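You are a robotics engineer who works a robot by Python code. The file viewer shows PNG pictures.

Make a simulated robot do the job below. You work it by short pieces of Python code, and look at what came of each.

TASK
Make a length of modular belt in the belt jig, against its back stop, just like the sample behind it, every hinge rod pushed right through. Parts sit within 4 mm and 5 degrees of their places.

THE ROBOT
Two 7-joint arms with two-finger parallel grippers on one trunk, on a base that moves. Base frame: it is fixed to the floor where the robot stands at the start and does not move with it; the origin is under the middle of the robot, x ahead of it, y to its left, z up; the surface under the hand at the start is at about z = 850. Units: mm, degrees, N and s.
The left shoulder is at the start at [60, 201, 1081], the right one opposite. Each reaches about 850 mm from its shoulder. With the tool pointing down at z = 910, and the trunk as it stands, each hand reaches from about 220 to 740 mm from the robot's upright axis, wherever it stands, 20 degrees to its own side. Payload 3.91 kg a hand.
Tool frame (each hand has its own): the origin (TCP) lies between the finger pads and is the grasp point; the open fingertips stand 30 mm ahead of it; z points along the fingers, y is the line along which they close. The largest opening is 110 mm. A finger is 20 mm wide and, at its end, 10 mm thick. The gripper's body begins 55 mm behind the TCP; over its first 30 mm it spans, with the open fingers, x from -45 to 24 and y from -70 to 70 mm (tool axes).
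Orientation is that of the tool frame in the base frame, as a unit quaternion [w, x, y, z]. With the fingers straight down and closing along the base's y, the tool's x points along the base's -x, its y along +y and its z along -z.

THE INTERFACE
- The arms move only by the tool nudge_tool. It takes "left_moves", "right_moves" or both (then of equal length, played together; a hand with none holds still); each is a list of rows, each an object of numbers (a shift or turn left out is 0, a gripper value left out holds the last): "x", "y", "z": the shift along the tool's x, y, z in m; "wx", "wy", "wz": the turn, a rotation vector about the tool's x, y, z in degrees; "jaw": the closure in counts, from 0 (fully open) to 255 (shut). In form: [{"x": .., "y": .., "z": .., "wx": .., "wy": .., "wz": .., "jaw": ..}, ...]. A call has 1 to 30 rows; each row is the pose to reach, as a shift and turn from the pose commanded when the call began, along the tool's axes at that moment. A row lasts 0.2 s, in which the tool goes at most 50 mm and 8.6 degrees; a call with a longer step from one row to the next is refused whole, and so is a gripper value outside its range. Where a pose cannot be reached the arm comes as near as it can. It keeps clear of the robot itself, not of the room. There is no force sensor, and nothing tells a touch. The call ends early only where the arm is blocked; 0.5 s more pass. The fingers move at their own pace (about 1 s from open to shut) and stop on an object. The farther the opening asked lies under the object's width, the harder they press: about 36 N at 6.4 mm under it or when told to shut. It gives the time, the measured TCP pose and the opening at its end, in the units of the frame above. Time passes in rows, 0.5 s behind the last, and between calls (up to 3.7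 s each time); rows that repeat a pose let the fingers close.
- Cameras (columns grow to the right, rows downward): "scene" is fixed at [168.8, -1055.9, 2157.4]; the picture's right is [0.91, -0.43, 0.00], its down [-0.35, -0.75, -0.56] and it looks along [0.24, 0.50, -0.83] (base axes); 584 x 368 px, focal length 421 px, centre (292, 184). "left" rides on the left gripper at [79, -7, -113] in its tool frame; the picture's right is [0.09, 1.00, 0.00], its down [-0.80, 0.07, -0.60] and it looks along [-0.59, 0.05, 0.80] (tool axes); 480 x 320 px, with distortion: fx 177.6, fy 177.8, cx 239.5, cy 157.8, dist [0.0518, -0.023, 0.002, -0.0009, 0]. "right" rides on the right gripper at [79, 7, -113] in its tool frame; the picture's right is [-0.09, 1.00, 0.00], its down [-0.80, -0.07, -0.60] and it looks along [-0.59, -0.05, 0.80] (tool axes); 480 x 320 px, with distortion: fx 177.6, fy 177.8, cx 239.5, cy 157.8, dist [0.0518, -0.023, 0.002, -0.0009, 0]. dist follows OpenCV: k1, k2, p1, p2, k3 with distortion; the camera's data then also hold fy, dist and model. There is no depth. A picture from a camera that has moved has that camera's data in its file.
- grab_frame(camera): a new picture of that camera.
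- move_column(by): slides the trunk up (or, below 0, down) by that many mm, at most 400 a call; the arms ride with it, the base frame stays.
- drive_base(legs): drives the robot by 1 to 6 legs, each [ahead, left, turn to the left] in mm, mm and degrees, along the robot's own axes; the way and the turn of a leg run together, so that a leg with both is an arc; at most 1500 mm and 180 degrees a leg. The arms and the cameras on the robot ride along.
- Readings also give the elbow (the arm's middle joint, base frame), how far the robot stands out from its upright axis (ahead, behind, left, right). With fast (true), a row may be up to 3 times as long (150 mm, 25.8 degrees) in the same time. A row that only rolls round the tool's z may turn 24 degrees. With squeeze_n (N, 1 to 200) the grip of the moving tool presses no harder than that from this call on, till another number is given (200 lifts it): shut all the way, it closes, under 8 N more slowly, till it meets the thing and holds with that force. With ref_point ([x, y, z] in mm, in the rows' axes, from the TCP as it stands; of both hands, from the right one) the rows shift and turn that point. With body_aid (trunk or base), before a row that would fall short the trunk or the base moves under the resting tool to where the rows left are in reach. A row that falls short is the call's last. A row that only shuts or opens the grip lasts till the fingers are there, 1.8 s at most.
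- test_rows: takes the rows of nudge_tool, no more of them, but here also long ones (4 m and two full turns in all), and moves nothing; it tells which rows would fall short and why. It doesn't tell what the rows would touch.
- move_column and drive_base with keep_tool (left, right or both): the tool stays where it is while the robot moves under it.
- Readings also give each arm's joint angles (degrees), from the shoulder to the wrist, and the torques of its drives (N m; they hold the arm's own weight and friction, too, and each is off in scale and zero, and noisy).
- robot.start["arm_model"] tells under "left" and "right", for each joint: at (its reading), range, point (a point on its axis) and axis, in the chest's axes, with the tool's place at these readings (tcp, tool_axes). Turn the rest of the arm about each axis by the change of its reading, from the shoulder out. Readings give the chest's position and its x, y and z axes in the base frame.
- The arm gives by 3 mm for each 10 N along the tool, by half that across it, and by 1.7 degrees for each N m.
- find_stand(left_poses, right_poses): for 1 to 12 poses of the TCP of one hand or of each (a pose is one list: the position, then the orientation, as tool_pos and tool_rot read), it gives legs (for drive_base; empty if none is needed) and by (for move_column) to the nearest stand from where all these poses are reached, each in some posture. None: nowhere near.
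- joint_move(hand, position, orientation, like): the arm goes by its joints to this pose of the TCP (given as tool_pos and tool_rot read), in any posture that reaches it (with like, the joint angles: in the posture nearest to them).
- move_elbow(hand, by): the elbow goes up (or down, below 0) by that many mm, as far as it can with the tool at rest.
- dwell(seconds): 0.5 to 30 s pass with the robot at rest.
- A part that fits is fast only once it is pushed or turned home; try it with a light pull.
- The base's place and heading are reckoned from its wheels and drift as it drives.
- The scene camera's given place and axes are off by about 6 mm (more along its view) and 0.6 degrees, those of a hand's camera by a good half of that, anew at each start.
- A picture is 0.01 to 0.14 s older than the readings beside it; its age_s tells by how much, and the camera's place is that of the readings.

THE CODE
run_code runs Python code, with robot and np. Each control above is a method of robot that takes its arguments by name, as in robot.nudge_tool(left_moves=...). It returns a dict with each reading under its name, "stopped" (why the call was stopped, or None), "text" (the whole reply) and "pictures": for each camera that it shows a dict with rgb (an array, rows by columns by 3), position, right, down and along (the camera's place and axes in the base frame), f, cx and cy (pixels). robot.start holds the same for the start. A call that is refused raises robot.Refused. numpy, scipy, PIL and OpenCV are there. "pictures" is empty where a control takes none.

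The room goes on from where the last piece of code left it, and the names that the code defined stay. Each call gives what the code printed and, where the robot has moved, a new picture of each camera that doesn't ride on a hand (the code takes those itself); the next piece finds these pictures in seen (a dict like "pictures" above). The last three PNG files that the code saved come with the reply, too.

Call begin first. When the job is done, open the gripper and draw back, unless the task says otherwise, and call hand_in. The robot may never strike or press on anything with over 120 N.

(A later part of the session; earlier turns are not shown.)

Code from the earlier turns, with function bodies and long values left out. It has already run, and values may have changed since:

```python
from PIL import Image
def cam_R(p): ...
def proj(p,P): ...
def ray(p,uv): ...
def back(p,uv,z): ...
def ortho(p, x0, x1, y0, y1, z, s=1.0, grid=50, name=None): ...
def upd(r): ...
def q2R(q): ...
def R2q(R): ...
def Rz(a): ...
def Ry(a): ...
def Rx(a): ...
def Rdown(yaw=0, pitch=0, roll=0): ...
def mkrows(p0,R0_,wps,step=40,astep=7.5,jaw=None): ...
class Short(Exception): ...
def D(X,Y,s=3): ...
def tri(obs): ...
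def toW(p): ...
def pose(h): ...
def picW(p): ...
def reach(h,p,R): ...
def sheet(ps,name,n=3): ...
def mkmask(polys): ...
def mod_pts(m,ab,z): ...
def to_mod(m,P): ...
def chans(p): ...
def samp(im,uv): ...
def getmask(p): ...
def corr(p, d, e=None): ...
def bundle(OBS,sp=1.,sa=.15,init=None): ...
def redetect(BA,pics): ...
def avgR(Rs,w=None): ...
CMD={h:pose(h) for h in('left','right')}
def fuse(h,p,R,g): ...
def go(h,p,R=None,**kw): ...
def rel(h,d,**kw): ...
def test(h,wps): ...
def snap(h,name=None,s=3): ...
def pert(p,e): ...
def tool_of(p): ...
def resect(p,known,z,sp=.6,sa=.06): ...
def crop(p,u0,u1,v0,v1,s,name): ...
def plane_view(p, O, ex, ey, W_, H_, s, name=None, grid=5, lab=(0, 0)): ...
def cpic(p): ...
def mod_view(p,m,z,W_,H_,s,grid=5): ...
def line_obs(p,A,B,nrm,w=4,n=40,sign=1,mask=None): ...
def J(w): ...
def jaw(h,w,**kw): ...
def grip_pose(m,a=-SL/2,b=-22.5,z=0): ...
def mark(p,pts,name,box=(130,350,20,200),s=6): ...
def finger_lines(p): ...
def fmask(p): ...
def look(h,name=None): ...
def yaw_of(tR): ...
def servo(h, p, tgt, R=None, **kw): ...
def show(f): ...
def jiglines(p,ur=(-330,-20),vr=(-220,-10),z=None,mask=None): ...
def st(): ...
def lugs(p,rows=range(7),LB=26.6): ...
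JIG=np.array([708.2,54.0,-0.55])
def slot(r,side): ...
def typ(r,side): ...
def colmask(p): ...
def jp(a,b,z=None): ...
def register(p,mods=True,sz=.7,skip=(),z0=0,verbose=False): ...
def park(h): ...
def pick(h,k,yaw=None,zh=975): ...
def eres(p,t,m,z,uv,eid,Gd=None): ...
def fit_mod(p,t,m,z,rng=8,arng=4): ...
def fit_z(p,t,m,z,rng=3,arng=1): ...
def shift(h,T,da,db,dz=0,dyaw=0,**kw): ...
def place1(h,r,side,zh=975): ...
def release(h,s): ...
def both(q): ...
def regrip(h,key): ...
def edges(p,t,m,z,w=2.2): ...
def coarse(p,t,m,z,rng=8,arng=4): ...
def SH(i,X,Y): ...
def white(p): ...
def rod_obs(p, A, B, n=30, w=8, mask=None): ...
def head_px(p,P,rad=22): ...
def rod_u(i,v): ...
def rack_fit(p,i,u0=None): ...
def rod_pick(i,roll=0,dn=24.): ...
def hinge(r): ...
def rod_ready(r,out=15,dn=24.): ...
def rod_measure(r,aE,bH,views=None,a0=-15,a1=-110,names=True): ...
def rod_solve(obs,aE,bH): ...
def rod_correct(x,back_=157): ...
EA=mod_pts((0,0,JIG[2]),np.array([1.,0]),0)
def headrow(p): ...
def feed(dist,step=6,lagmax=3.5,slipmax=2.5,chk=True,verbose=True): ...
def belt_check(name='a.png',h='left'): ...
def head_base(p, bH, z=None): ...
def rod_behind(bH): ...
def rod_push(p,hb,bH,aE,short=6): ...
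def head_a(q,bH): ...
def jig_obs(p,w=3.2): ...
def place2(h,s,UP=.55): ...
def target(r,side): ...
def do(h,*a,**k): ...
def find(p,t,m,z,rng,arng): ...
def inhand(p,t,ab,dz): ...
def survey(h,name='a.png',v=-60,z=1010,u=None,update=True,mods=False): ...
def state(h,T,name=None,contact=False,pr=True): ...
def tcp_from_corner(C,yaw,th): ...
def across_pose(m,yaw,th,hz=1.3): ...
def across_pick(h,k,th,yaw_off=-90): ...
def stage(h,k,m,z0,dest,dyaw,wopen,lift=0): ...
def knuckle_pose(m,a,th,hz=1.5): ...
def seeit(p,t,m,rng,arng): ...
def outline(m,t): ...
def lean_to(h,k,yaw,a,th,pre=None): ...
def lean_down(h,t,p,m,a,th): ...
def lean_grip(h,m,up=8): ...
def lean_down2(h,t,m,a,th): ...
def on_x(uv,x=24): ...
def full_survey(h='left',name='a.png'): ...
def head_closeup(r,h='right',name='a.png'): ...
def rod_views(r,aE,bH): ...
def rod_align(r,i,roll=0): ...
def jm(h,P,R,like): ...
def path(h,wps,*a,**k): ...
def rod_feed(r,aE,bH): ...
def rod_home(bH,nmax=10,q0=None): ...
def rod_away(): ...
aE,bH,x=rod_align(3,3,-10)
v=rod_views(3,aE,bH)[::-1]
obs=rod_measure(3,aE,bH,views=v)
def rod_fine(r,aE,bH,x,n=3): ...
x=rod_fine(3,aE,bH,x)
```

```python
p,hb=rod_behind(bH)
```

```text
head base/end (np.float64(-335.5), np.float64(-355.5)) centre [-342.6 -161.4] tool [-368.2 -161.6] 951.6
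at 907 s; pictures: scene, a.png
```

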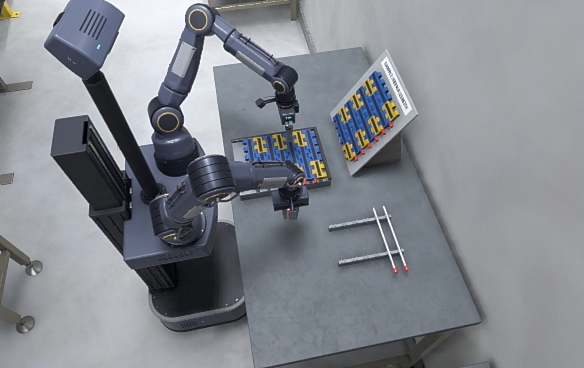

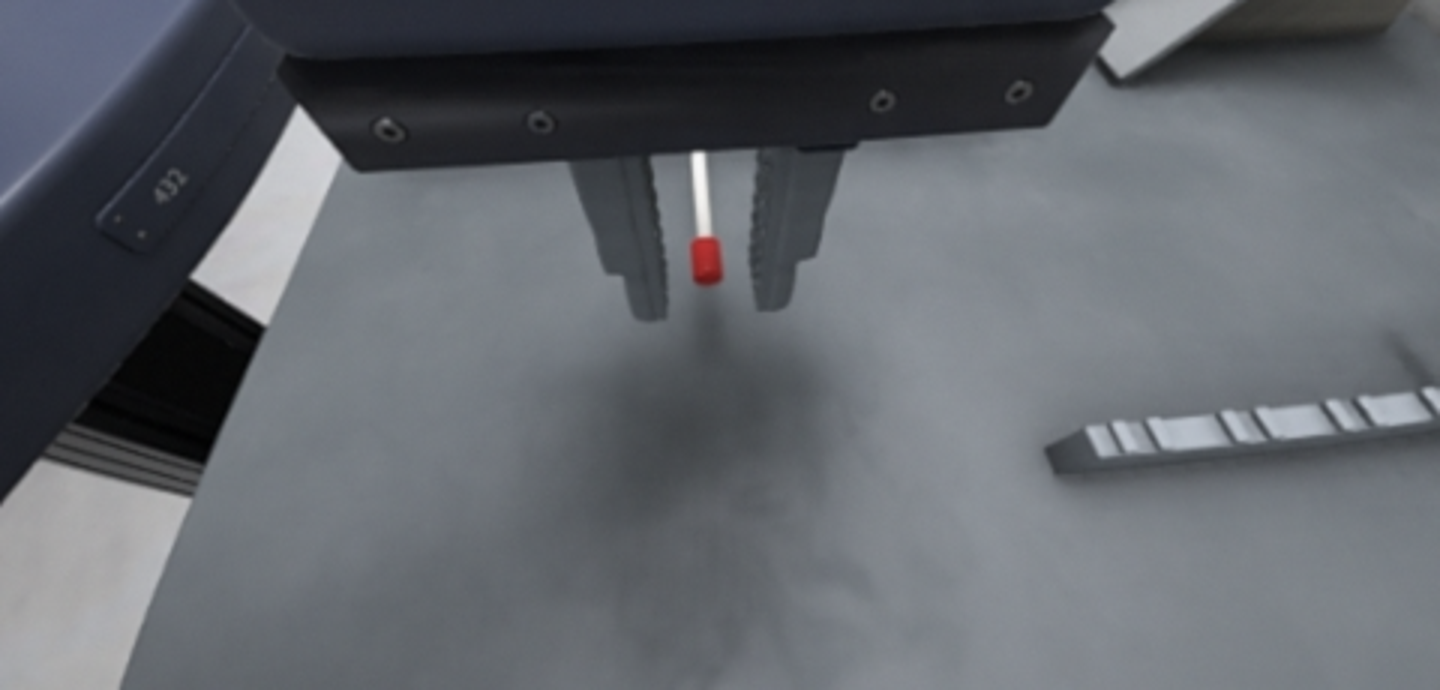

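```python
EA0=EA.copy(); EB=mod_pts((0,0,JIG[2]),np.array([0,1.]),0); print(EA0,EB)
def push_all(p,hb,bH,slope=.014,nmax=9):
    global EA
    EA=EA0+EB*slope
    try:
        rod_push(p,hb,bH,-225)
        print(to_mod(JIG,pose('right')[0]),pose('right')[0][2])
        rod_home(bH,nmax=nmax)
    finally: EA=EA0.copy()
    return look('left','a.png')
q=push_all(p,hb,bH)
```

```text
[0.00959916 0.99995393 0.        ] [ 0.99995393 -0.00959916  0.        ]
[(5, -2.3, 0.0), (10, -1.8, 0.0), (15, -2.4, 0.0), (20, -1.5, 0.0), (25, -0.9, 0.0), (30, -3.0, 0.0), (35, -2.7, 0.0), (40, -2.7, 0.0), (45, -1.8, 0.0), (50, -2.0, 0.0), (55, -2.3, 0.0), (60, -2.7, 0.0), (65, -2.2, 0.0), (70, -2.6, 0.0), (75, -1.7, 0.0), (80, -2.0, 0.0), (85, -2.0, 0.0), (90, -1.5, 0.0), (95, -1.7, 0.0), (100, -3.2, 0.0), (105, -3.0, 0.0), (110, -1.6, 0.0)]
[-256.88390649 -157.58759096] 916.9
[(-254.3, -255.3, -237.84), (-252.8, -252.7, -236.6), (-251.3, -250.8, -235.88), (-249.8, -250.6, -235.58), (-248.3, -250.4, -235.75), (-246.8, -250.9, -234.63), (-245.3, -250.9, -234.39), (-243.8, -250.8, -233.77), (-242.3, -252.1, -233.83)]
at 926 s; pictures: scene, a.png
```

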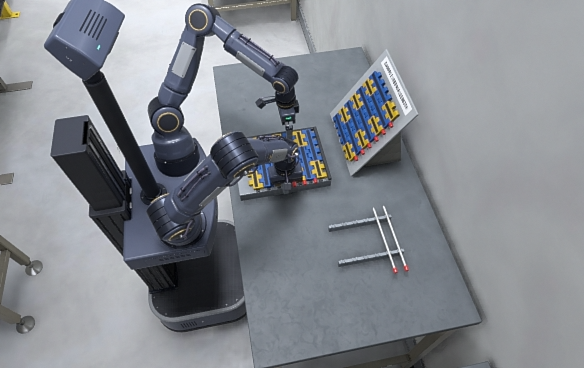

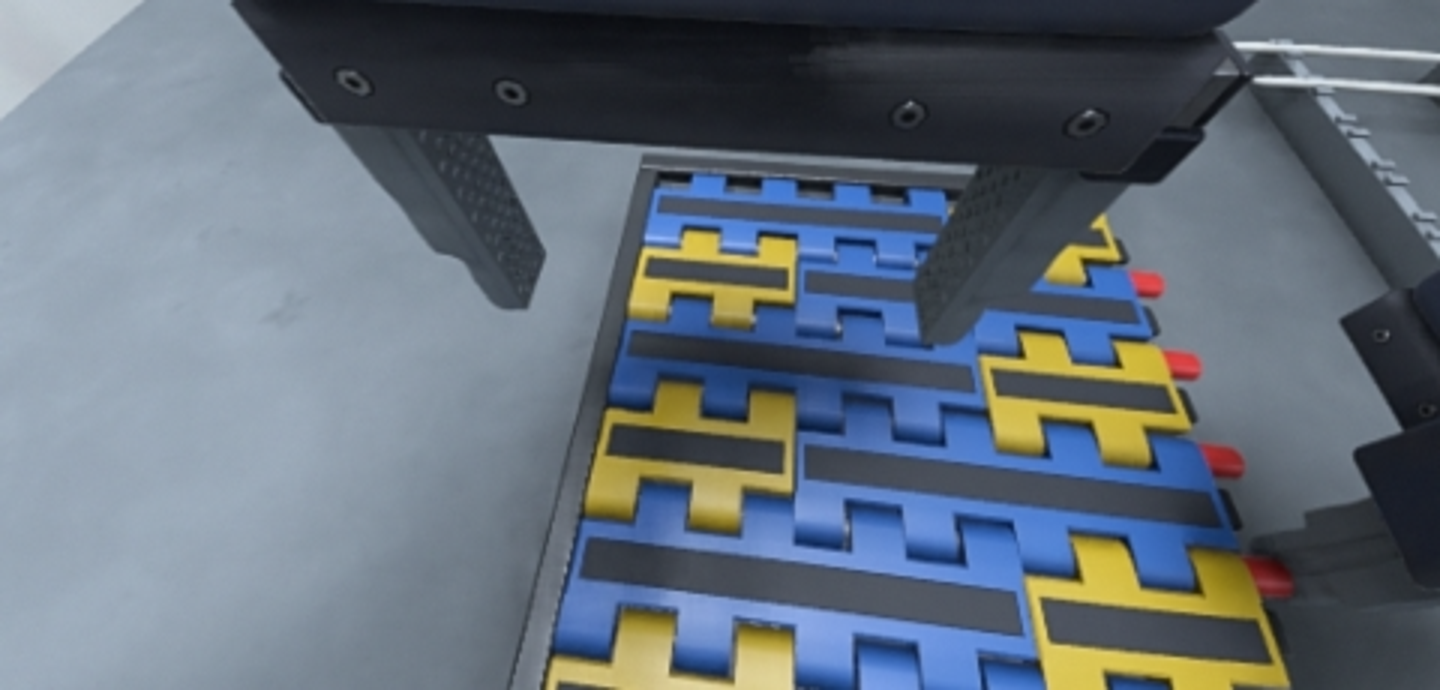

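```python
rod_away()
q=full_survey()
```

```text
0 L a  0.89 b  0.23 yaw -0.18  R a  1.27 b -0.52 yaw -1.07
1 L a  0.74 b  0.33 yaw -1.03  R a  1.00 b -1.31 yaw -0.91
2 L a  0.68 b -0.75 yaw -0.90  R a  1.18 b -2.20 yaw -0.19
3 L a  0.81 b -1.35 yaw -0.08  R a  1.30 b -2.58 yaw -0.51
4 L a  0.63 b -1.63 yaw -0.35  R a  1.40 b -2.84 yaw -0.23
5 L a  0.60 b -1.05 yaw -0.90  R a  0.92 b -2.77 yaw -0.96
6 L a  0.53 b -1.16 yaw -0.86  R a  0.18 b -2.81 yaw -0.77
hinge 0 holes, right to left [-2.4 -0.7 -1.8  0.  -1.2  0.1 -0.6  0.2 -0.2  0.3  0.5  0.4]
hinge 1 holes, right to left [-2.3 -2.1 -2.2 -1.5 -1.8 -0.9 -1.2 -0.3 -0.6  0.2 -0.   0.8]
hinge 2 holes, right to left [-3.2 -2.2 -2.8 -2.1 -2.5 -1.5 -2.2 -0.9 -1.4 -0.3 -1.3  0.3]
hinge 3 holes, right to left [-3.  -3.  -2.8 -2.7 -2.  -2.3 -1.8 -2.  -1.6 -1.4 -1.3 -1.3]
hinge 4 holes, right to left [-3.9 -2.9 -3.2 -2.7 -2.6 -1.9 -2.  -1.7 -1.5 -1.5 -0.9 -1.2]
hinge 5 holes, right to left [-3.2 -3.6 -2.7 -2.9 -2.2 -2.3 -1.6 -1.7 -1.  -1.2 -0.5 -0.6]
at 936 s; pictures: scene, a.png
```

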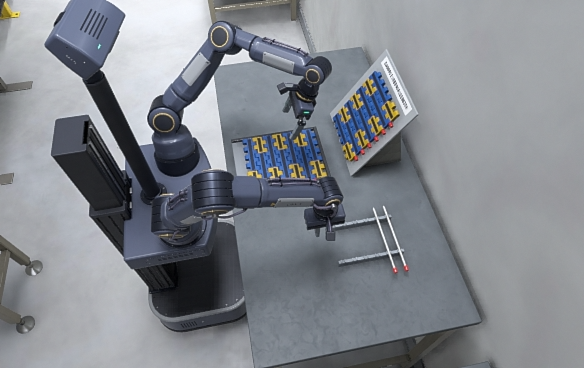

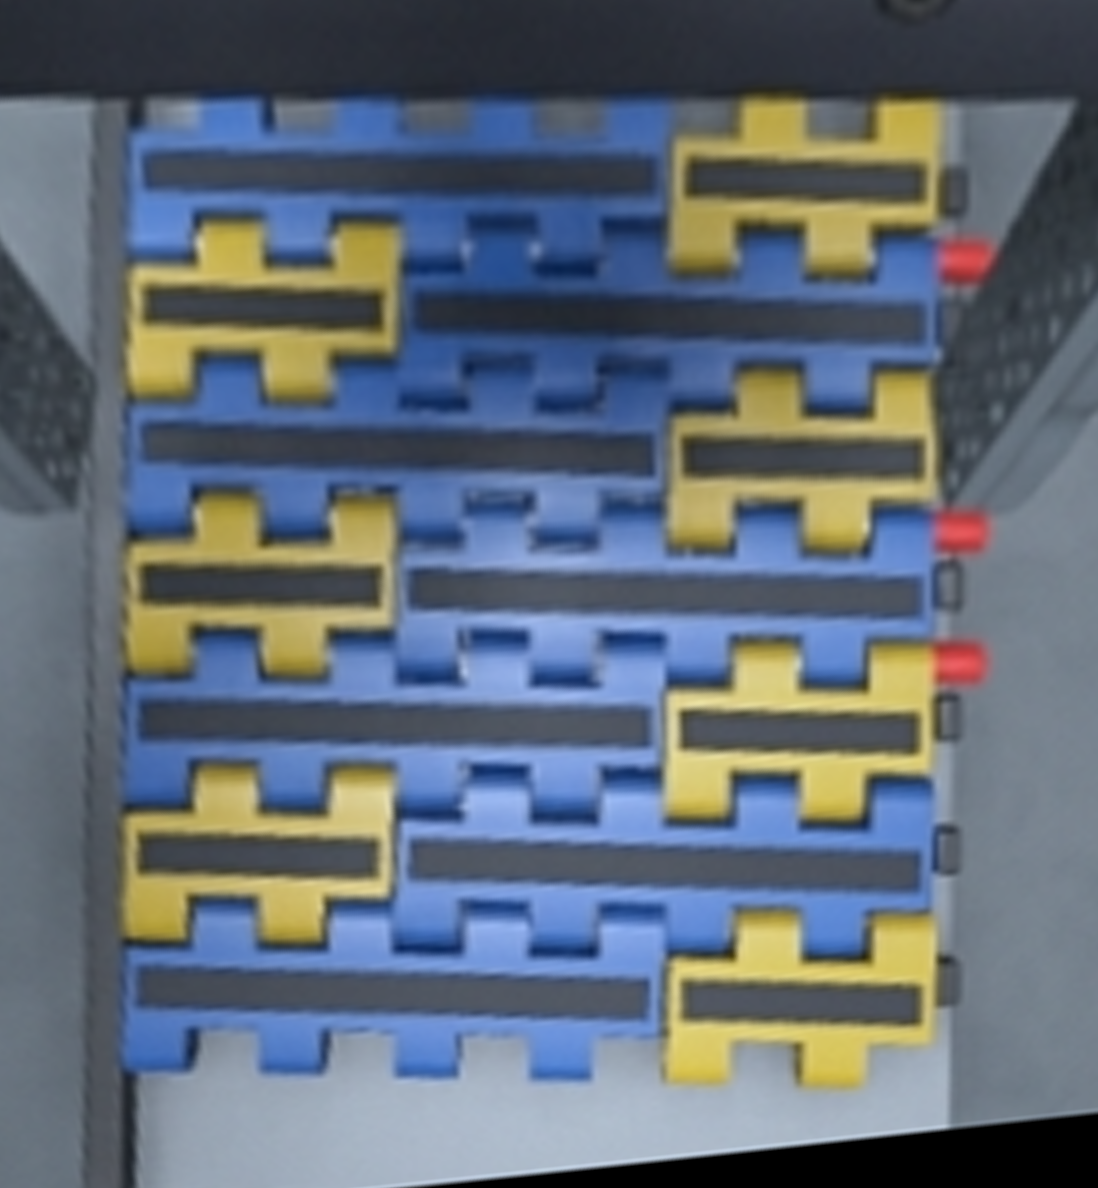

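```python
def rod_align2(r,i,roll=0):
    p=rod_pick(i,roll)
    aE,bH=rod_ready(r)
    v=rod_views(r,aE,bH)
    go('left',[v[0][0][0],20,1040],Rdown(0,10))
    obs=rod_measure(r,aE,bH,views=v); x=rod_solve(obs,aE,bH)
    if min(len(o) for q,o in obs)<8: raise Short('rod not seen')
    if np.abs(x).max()>6: raise Short('rod far off')
    sheet([o[0] for o in obs],'a.png',1); im=Image.open('a.png'); im.resize((im.width*2,im.height*2),Image.BICUBIC).save('a.png')
    return aE,bH,x
go('left',[600,60,1080],Rdown(0,0))
aE,bH,x=rod_align2(4,4,-20)
```

```text
rack {'u': np.float64(831.51), 'yaw': np.float64(-0.54), 'n': np.int64(51), 'vr': array([-540., -370.]), 'hv': np.float64(-552.98), 'wd': np.float64(5.59)}
  off [-2.35 -0.83 -0.15] yaw 0.1 15
  off [ 0.26 -1.37 -0.55] yaw 0.14 17
width 4.5
hinge ends [[-224.83, -198.64], [-225.89, -199.68]]
  view [ 2.3  1.5 -0.   0.1  0.1 -0. ] (3, [(2, 'L'), (2, 'R'), (3, 'R'), (4, 'L'), (4, 'R'), (5, 'L'), (5, 'R'), (6, 'L'), (6, 'R')]) 53 11
  view [ 2.1  2.1 -1.1  0.1  0.  -0.1] (2, [(1, 'R'), (2, 'L'), (2, 'R'), (3, 'L'), (3, 'R'), (4, 'L'), (4, 'R'), (5, 'L'), (5, 'R')]) 29 40
rod at entrance: db 2.28 dz -1.35 ; 100 mm back it is further by db -0.37 dz -0.73 ; rms 0.04
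at 953 s; pictures: scene, a.png
```

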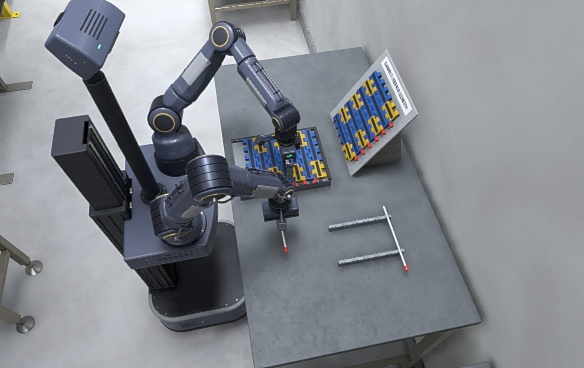

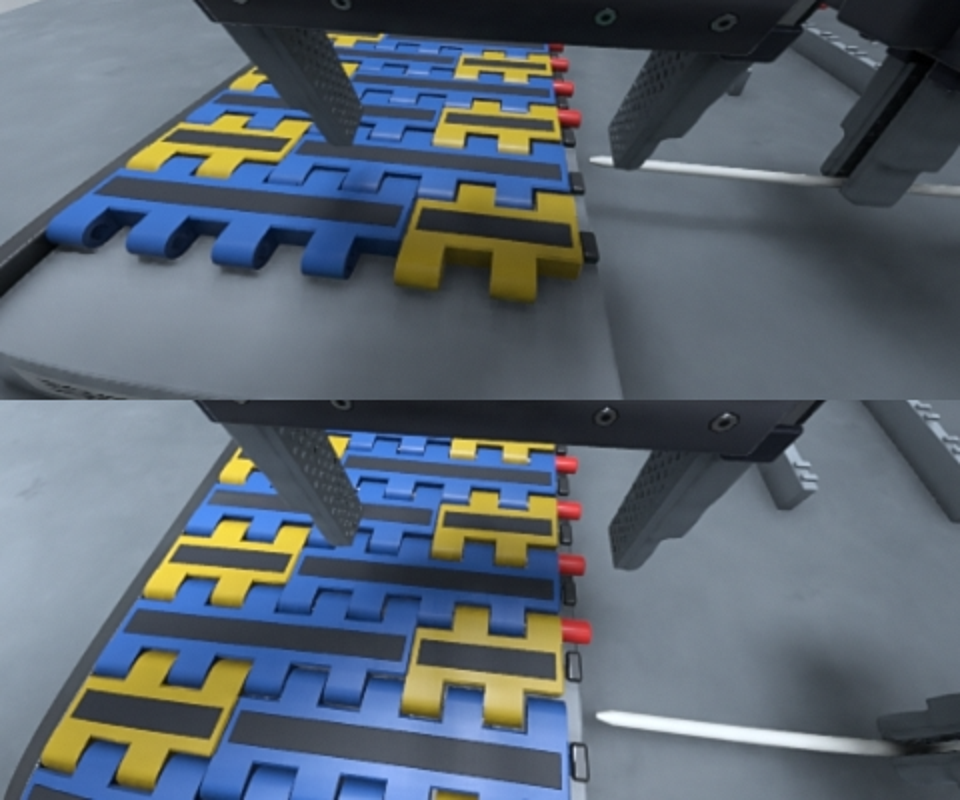

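```python
def rod_views(r,aE,bH):
    u=jp(aE,bH)[0]; return [([max(u-34,420),-125,968],Rdown(0,22)),([u+58,-125,985],Rdown(0,0))]
x=rod_fine(4,aE,bH,x,n=4)
q=look('left','a.png')
```

```text
view [ 1.4  1.5 -1.4  0.  -0.  -0. ] (2, [(1, 'R'), (2, 'L'), (2, 'R'), (3, 'L'), (3, 'R'), (4, 'L'), (4, 'R'), (5, 'L'), (5, 'R')]) 31 40
  view [ 1.2  1.6  0.1 -0.   0.  -0. ] (0, [(2, 'L'), (2, 'R'), (3, 'R'), (4, 'L'), (4, 'R'), (5, 'L'), (5, 'R'), (6, 'L'), (6, 'R')]) 41 30
rod at entrance: db 0.87 dz -0.78 ; 100 mm back it is further by db -0.49 dz 0.12 ; rms 0.03
at 955 s; pictures: scene, a.png
```

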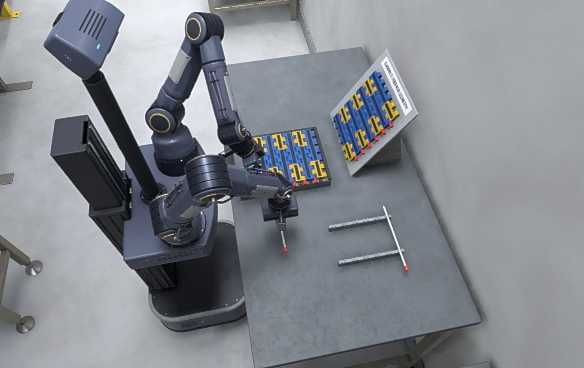

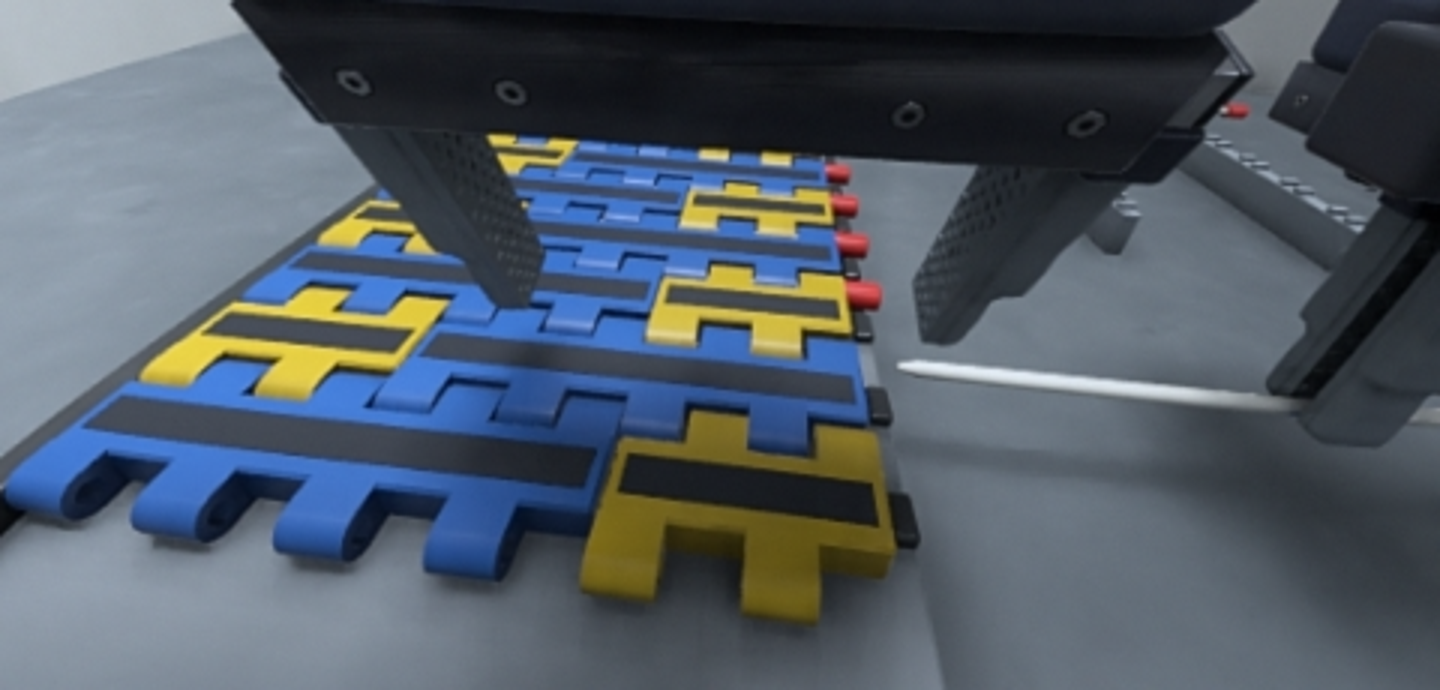

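```python
rod_feed(4,aE,bH)
```

```text
tool a -383.1
[(5, 2.0, 0.0), (10, 1.5, 0.0), (15, 1.3, 0.0), (20, 0.7, 0.2), (25, 0.1, 0.2), (30, -0.3, 0.0)]
[(6, 0.4, 0.2), (13, 1.5, 0.2), (20, 0.7, 0.0), (26, -0.7, 0.2), (32, 0.3, 0.2), (39, -0.8, 0.2), (46, 1.5, 0.2), (52, 2.1, 0.2), (58, 0.4, 0.2), (65, -0.7, 0.2), (72, -1.0, 0.0), (78, -0.6, 0.2), (84, 0.0, 0.2), (91, -1.1, 0.2), (98, 1.4, 0.2), (101, 0.5, 0.0)]
[-252.  -200.1]
   (1, 'L') change [ 0.   -0.04] 0.58
   (1, 'R') change [-0.07  0.02] 0.23
   (2, 'L') change [ 0.02 -0.12] 0.13
   (2, 'R') change [-0.01 -0.07] 0.43
   (3, 'L') change [-0.11  0.11] -0.58
   (3, 'R') change [0.01 0.04] 0.12
   (4, 'L') change [-0.16  0.29] -0.75
   (4, 'R') change [-0.29 -0.03] -0.45
   (5, 'L') change [ 0.07 -0.24] 0.77
   (5, 'R') change [0.51 0.09] 0.85
at 970 s; pictures: scene, a.png
```

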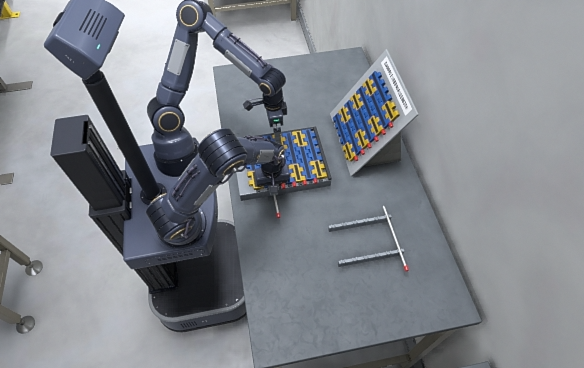

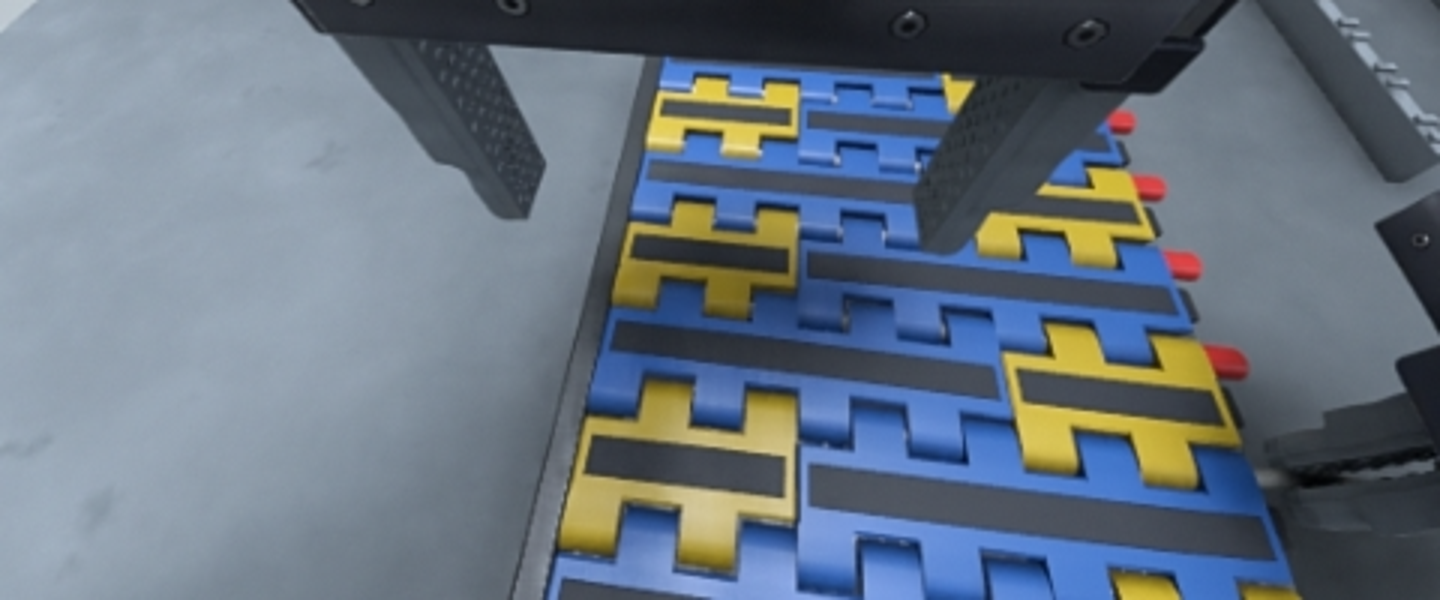

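```python
p,hb=rod_behind(bH)
```

```text
head base/end (np.float64(-338.0), np.float64(-357.0)) centre [-344.9 -201.1] tool [-368.9 -200.6] 950.8
at 972 s; pictures: scene, a.png
```

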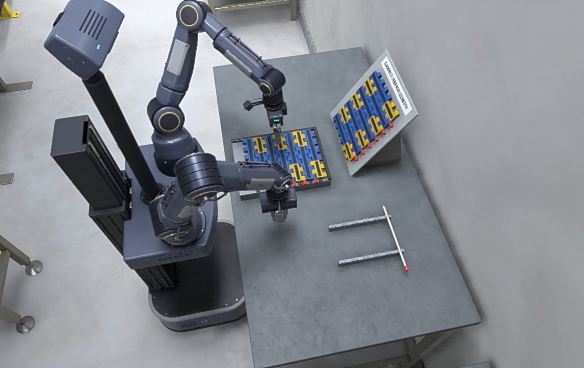

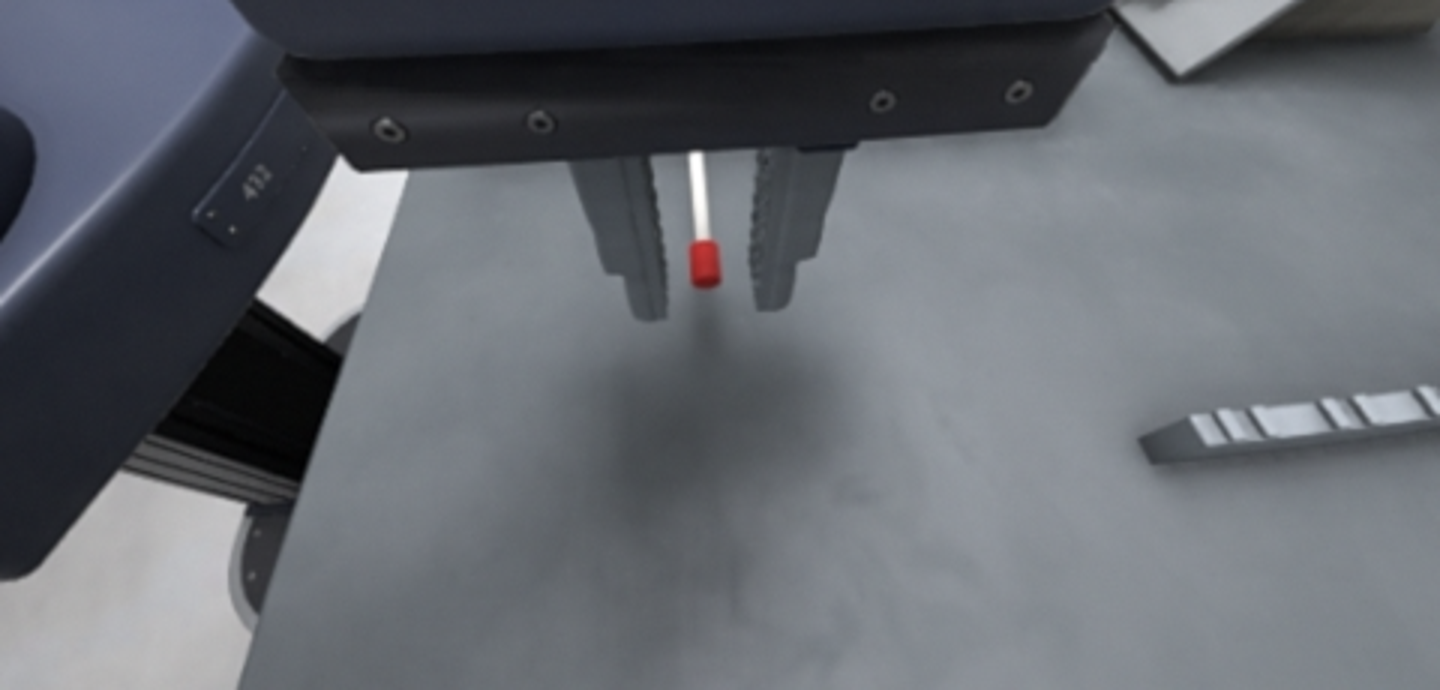

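```python
q=push_all(p,hb,bH)
```

```text
[(5, -0.1, 0.0), (10, -1.1, 0.0), (15, -1.6, 0.0), (20, 0.0, 0.0), (25, -0.9, 0.0), (30, -0.1, 0.0), (35, 0.6, 0.0), (40, -0.5, 0.0), (45, -0.8, 0.0), (50, -1.6, 0.0), (55, 0.5, 0.0), (60, -1.8, 0.0), (65, -1.7, 0.0), (70, -1.3, 0.0), (75, -1.1, 0.0), (80, -2.2, 0.0), (85, 0.1, 0.0), (90, -0.8, 0.0), (95, -1.8, 0.0), (100, -0.8, 0.0), (105, -1.5, 0.0), (110, -1.3, 0.0), (112, -0.1, 0.0)]
[-256.22196543 -196.15495844] 917.9
[(-254.7, -254.3, -236.49), (-253.2, -252.2, -236.15), (-251.7, -252.2, -235.76), (-250.2, -250.1, -235.17), (-248.7, -250.0, -235.21), (-247.2, -249.8, -234.95), (-245.7, -249.7, -234.77), (-244.2, -249.6, -234.43), (-242.7, -251.8, -234.39)]
at 994 s; pictures: scene, a.png
```

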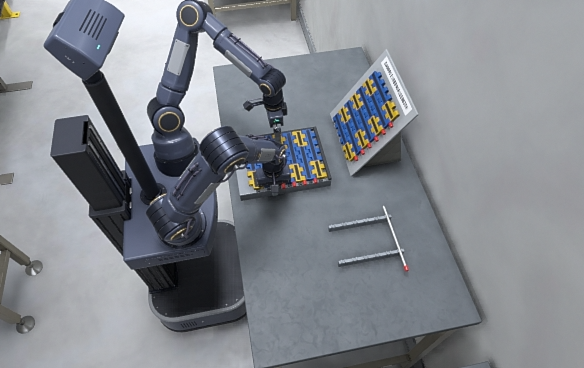

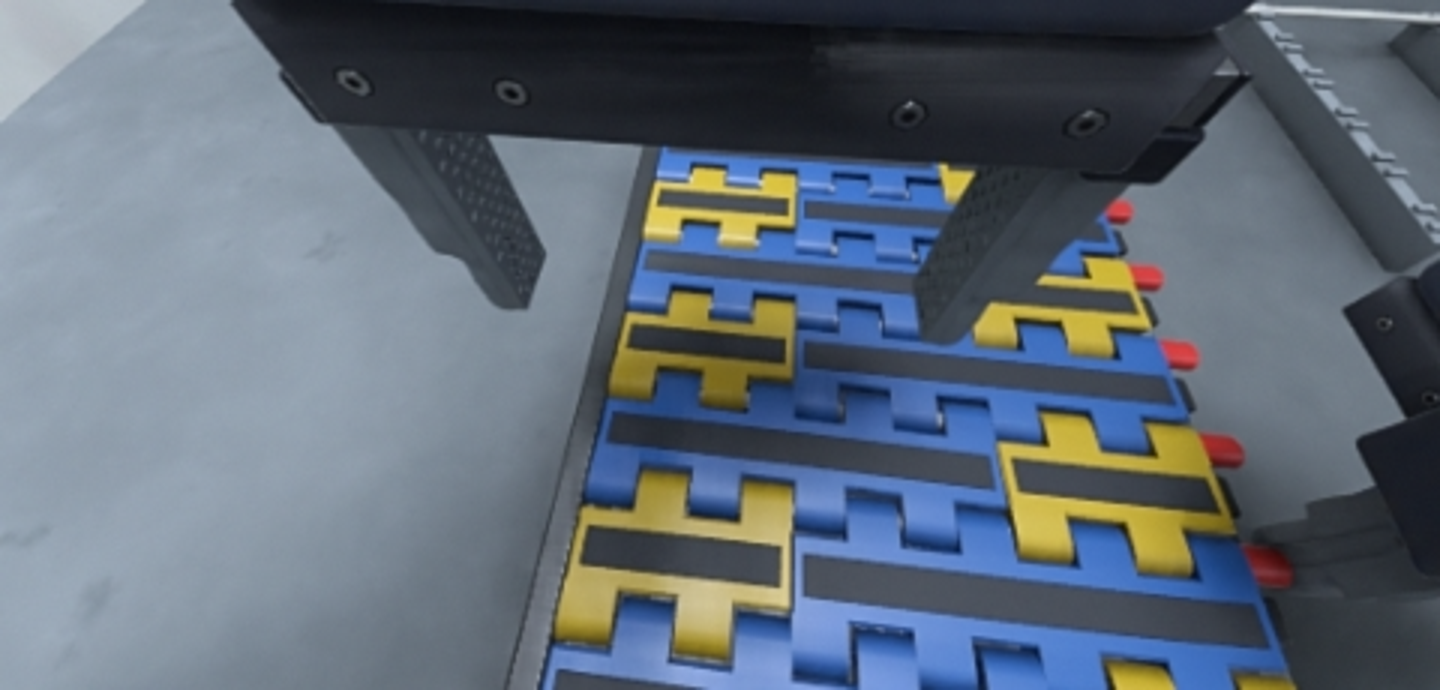

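```python
rod_away()
q=full_survey()
```

```text
0 L a  0.52 b  0.16 yaw -0.09  R a  1.03 b -0.70 yaw -0.57
1 L a  0.51 b  0.24 yaw -0.75  R a  0.80 b -1.50 yaw -0.92
2 L a  0.37 b -0.89 yaw -1.00  R a  0.88 b -2.36 yaw -0.45
3 L a  0.47 b -1.01 yaw -0.65  R a  1.01 b -2.68 yaw -0.49
4 L a  0.39 b -1.70 yaw -0.97  R a  1.02 b -2.82 yaw -0.04
5 L a  0.69 b -1.19 yaw -0.16  R a  1.32 b -2.60 yaw  0.07
6 L a  0.55 b -2.20 yaw -0.70  R a  0.64 b -3.05 yaw -0.55
hinge 0 holes, right to left [-2.6 -0.8 -2.  -0.4 -1.3  0.1 -0.7  0.1 -0.1  0.2  0.4  0.3]
hinge 1 holes, right to left [-2.6 -2.3 -2.3 -1.6 -2.  -1.  -1.4 -0.4 -0.7  0.1 -0.1  0.6]
hinge 2 holes, right to left [-3.2 -2.4 -2.9 -2.1 -2.6 -1.7 -2.3 -1.  -1.3 -0.4 -0.9  0.3]
hinge 3 holes, right to left [-2.8 -3.1 -2.8 -2.8 -2.8 -2.4 -2.2 -2.1 -1.5 -1.1 -0.9 -0.7]
hinge 4 holes, right to left [-2.5 -2.8 -2.6 -2.8 -2.6 -2.5 -2.7 -1.9 -1.3 -1.2 -1.2 -0.6]
hinge 5 holes, right to left [-3.3 -2.5 -3.  -2.6 -3.  -2.6 -2.5 -2.7 -2.1 -1.2 -1.6 -1.1]
at 1003 s; pictures: scene, a.png
```

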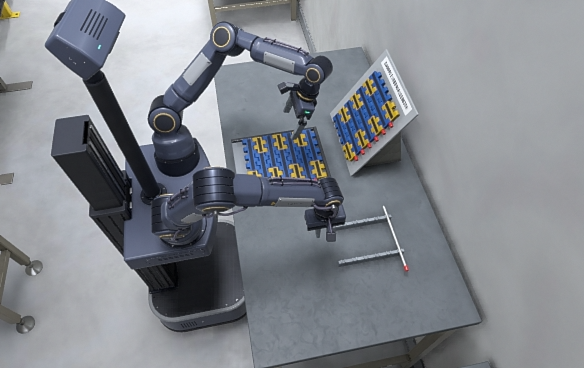

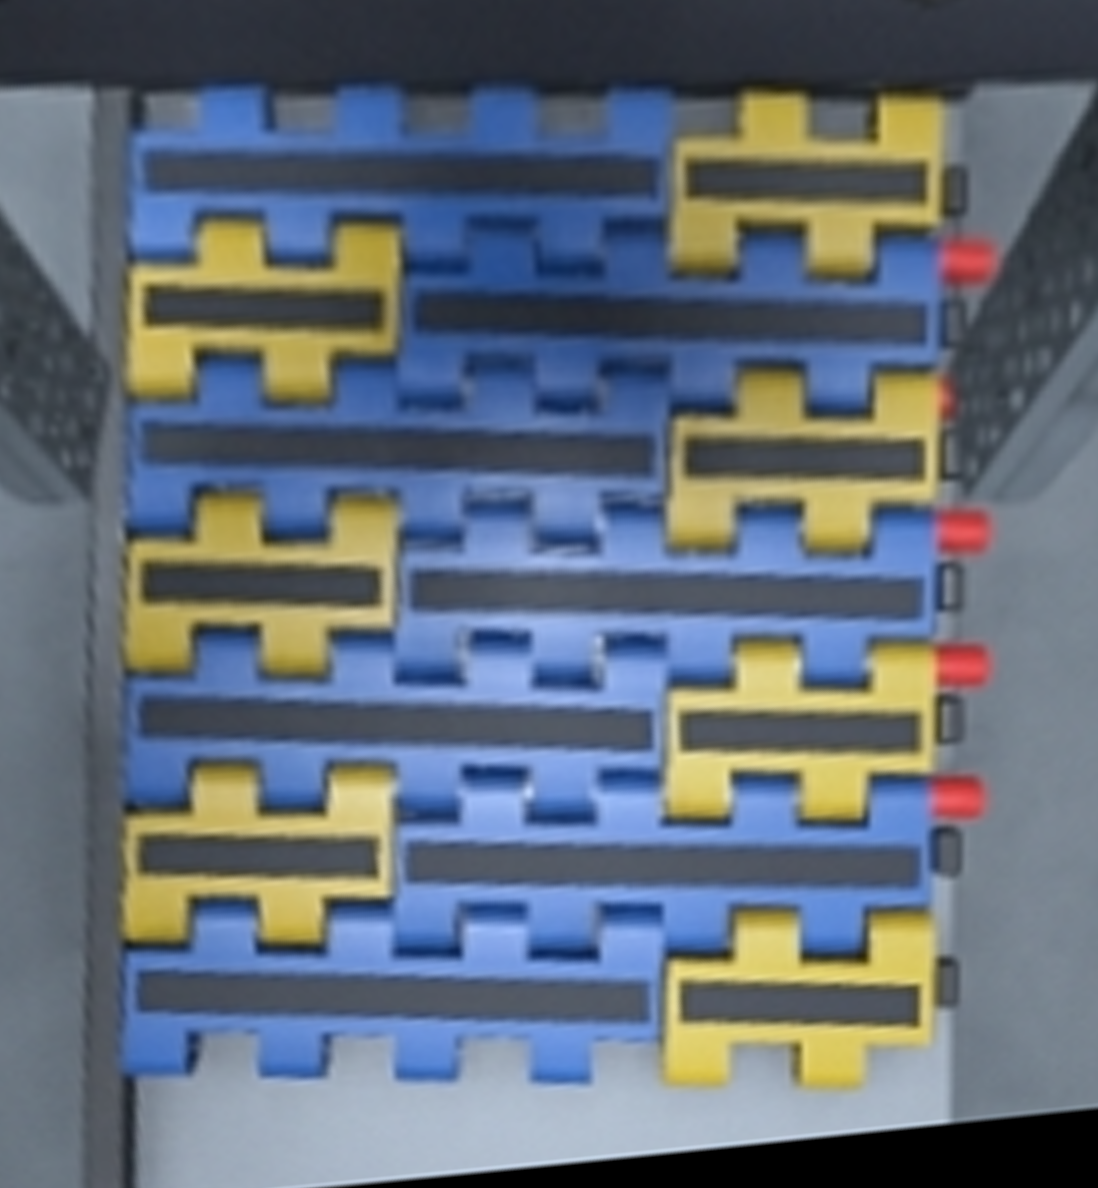

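```python
go('left',[600,60,1080],Rdown(0,0))
aE,bH,x=rod_align2(5,5,-28)
```

```text
rack {'u': np.float64(869.46), 'yaw': np.float64(-0.67), 'n': np.int64(24), 'vr': array([-540., -452.]), 'hv': np.float64(-553.84), 'wd': np.float64(5.22)}
  off [ 2.16 -0.06 -0.25] yaw 0.23 22
  off [-0.48 -0.5   0.64] yaw -0.05 16
width 4.7
hinge ends [[-225.2, -235.86], [-225.85, -236.76]]
  view [ 1.2  0.8  0.   0.2  0.1 -0.1] (4, [(3, 'R'), (4, 'L'), (4, 'R'), (5, 'L'), (5, 'R'), (6, 'L'), (6, 'R')]) 43 22
  view [ 1.7  2.6  0.7  0.   0.1 -0.1] (2, [(2, 'L'), (2, 'R'), (3, 'L'), (3, 'R'), (4, 'L'), (4, 'R'), (5, 'L'), (5, 'R'), (6, 'L'), (6, 'R')]) 26 40
rod at entrance: db 1.43 dz -0.43 ; 100 mm back it is further by db -0.70 dz -0.86 ; rms 0.03
at 1021 s; pictures: scene, a.png
```

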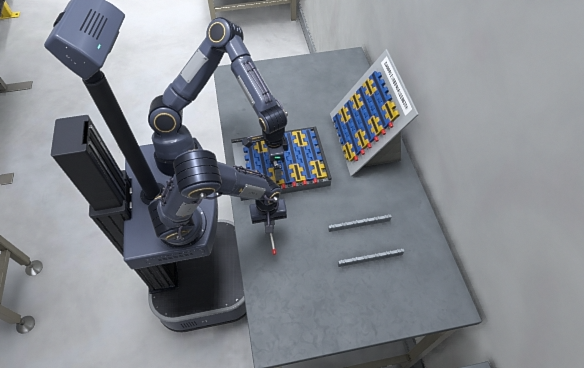

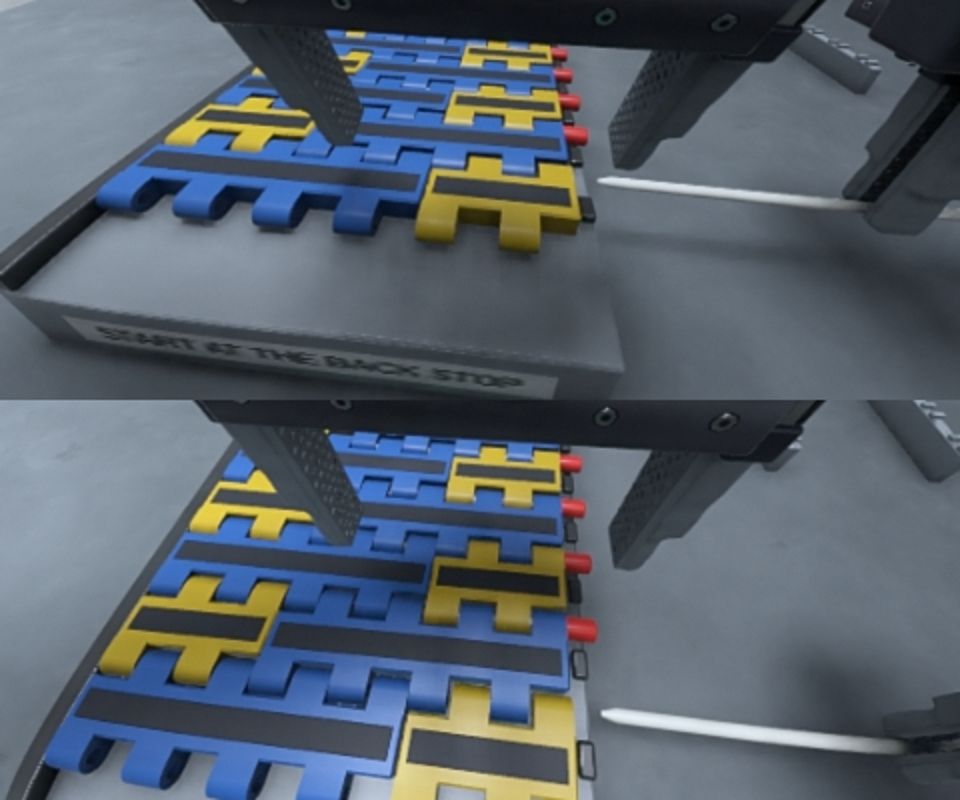

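```python
x=rod_fine(5,aE,bH,x,n=4)
```

```text
view [ 0.5  1.9 -0.6  0.   0.  -0.1] (2, [(2, 'L'), (2, 'R'), (3, 'L'), (3, 'R'), (4, 'L'), (4, 'R'), (5, 'L'), (5, 'R'), (6, 'L'), (6, 'R')]) 25 40
  view [ 2.4  1.9  0.7 -0.   0.2  0. ] (6, [(2, 'L'), (3, 'R'), (4, 'L'), (4, 'R'), (5, 'L'), (5, 'R'), (6, 'L'), (6, 'R')]) 53 30
rod at entrance: db 1.63 dz -1.23 ; 100 mm back it is further by db -0.57 dz 0.10 ; rms 0.04
  view [ 1.4  1.1 -0.9 -0.  -0.1 -0.1] (6, [(2, 'L'), (3, 'R'), (4, 'L'), (4, 'R'), (5, 'L'), (5, 'R'), (6, 'L'), (6, 'R')]) 47 24
  view [ 0.8  1.3 -0.1  0.   0.1 -0.1] (2, [(2, 'L'), (2, 'R'), (3, 'L'), (3, 'R'), (4, 'L'), (4, 'R'), (5, 'L'), (5, 'R'), (6, 'L'), (6, 'R')]) 22 40
rod at entrance: db 0.75 dz -0.78 ; 100 mm back it is further by db 0.33 dz -0.18 ; rms 0.03
at 1025 s; pictures: scene
```

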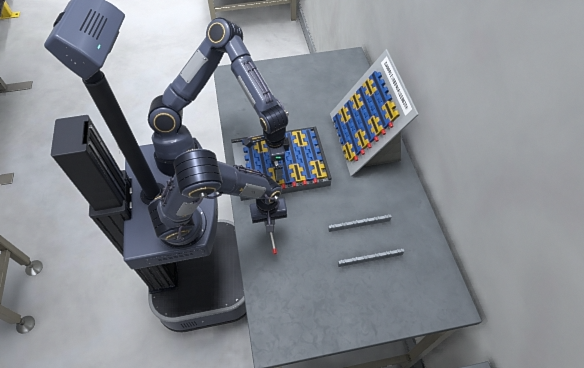

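```python
rod_feed(5,aE,bH)
```

```text
tool a -382.4
[(5, 0.1, 0.0), (10, -0.3, 0.0), (15, 0.7, 0.0), (20, 0.7, 0.0), (25, 0.8, 0.0), (30, 0.0, 0.0)]
[(6, 0.6, 0.0), (13, 0.9, 0.0), (20, -0.0, 0.0), (26, 1.2, 0.0), (32, 0.6, 0.0), (39, -0.5, 0.0), (46, -0.3, 0.0), (52, 0.5, 0.0), (58, -1.1, 0.0), (65, -0.4, 0.0), (72, -0.5, 0.0), (78, -2.2, 0.0), (84, 1.6, 0.0), (91, 1.7, 0.0), (98, 0.7, 0.0), (101, 1.0, 0.0)]
[-252.5 -236.3]
   (2, 'L') change [-0.08 -0.01] 0.14
   (3, 'L') change [-0.02 -0.1 ] 0.21
   (3, 'R') change [-0.14  0.06] 0.15
   (4, 'L') change [-0.04 -0.04] 0.11
   (4, 'R') change [-0.09  0.27] 0.1
   (5, 'L') change [-0.14 -0.1 ] 0.21
   (5, 'R') change [-0.11  0.11] -0.69
   (6, 'L') change [ 0.02 -0.01] 0.57
   (6, 'R') change [ 0.6  -0.19] 1.21
at 1039 s; pictures: scene, a.png
```

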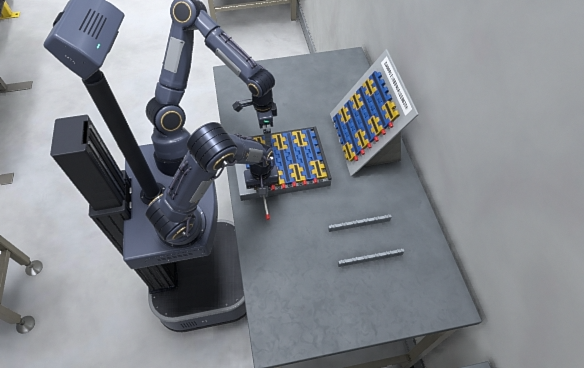

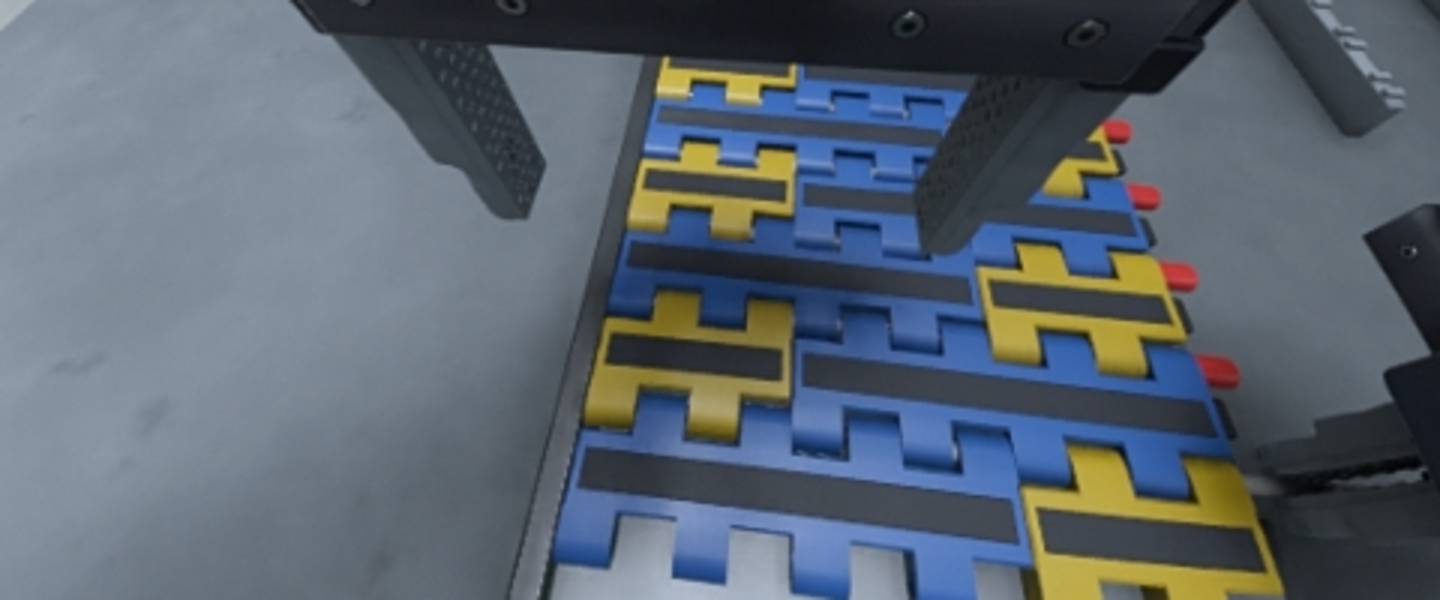

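```python
p,hb=rod_behind(bH)
```

```text
head base/end (np.float64(-336.75), np.float64(-356.75)) centre [-343.8 -236. ] tool [-367.8 -235.6] 951.3
at 1042 s; pictures: scene, a.png
```

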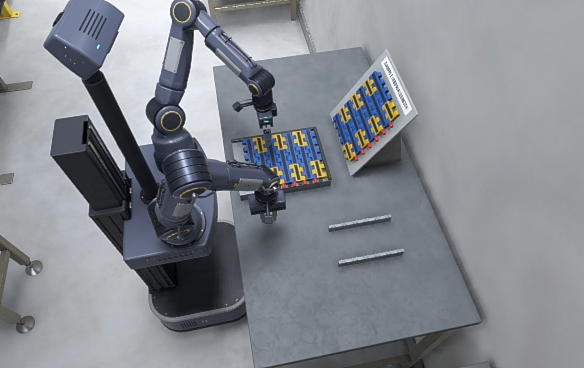

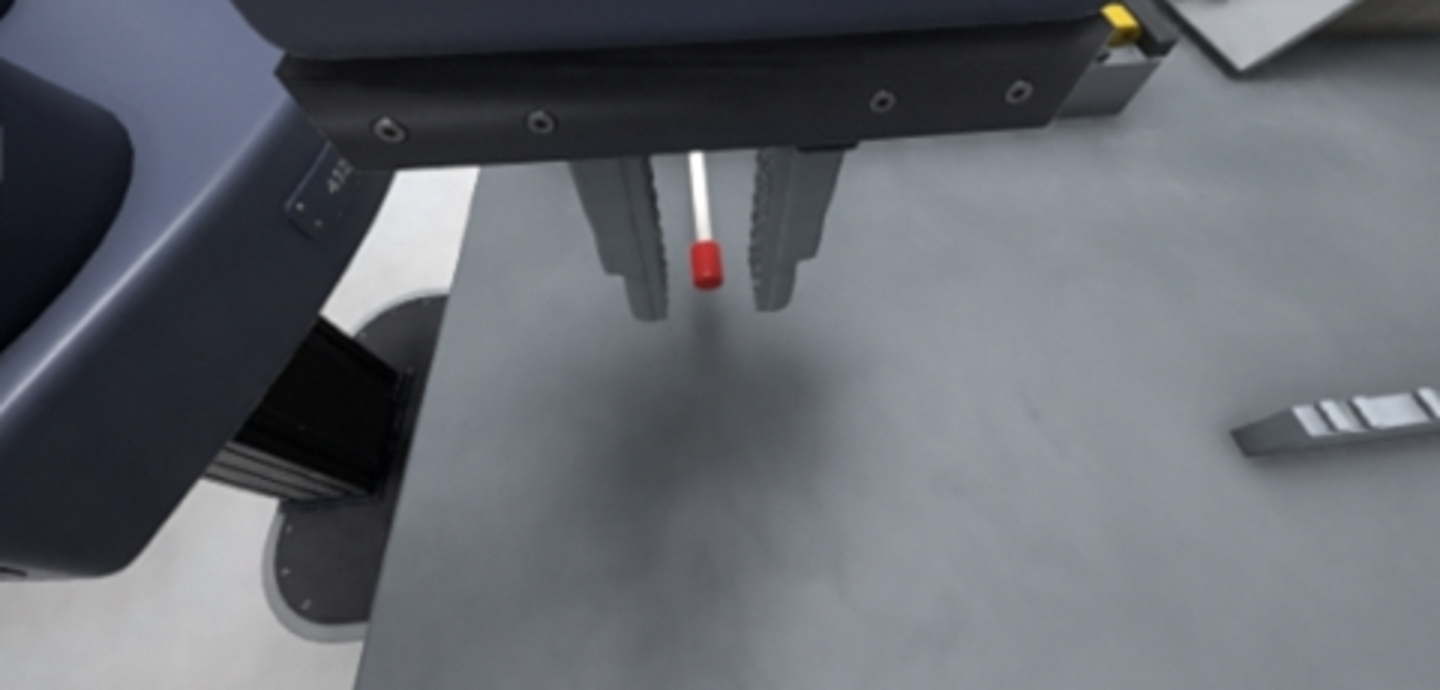

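```python
q=push_all(p,hb,bH,slope=.008)
```

```text
[(5, 1.6, 0.0), (10, 2.7, 0.0), (15, 2.0, 0.0), (20, 3.2, 0.0), (25, 2.6, 0.0), (30, 1.7, 0.0), (35, 1.4, 0.0), (40, 1.0, 0.0), (45, 0.9, 0.0), (50, 1.7, 0.0), (55, 1.3, 0.0), (60, 1.3, 0.0), (65, 1.6, 0.0), (70, 2.6, 0.0), (75, 1.5, 0.0), (80, 0.2, 0.0), (85, 1.4, 0.0), (90, 0.9, 0.0), (95, 1.1, 0.0), (100, -0.6, 0.0), (105, 0.0, 0.0), (110, 0.9, 0.0), (111, 1.6, 0.0)]
[-257.38047523 -234.97915006] 917.2
[(-256.1, -254.6, -236.7), (-254.6, -253.1, -235.9), (-253.1, -251.7, -235.88), (-251.6, -251.6, -235.58), (-250.1, -251.4, -234.92), (-248.6, -251.2, -234.81), (-247.1, -251.1, -233.84), (-245.6, -251.0, -234.01), (-244.1, -250.7, -233.3)]
at 1061 s; pictures: scene, a.png
```

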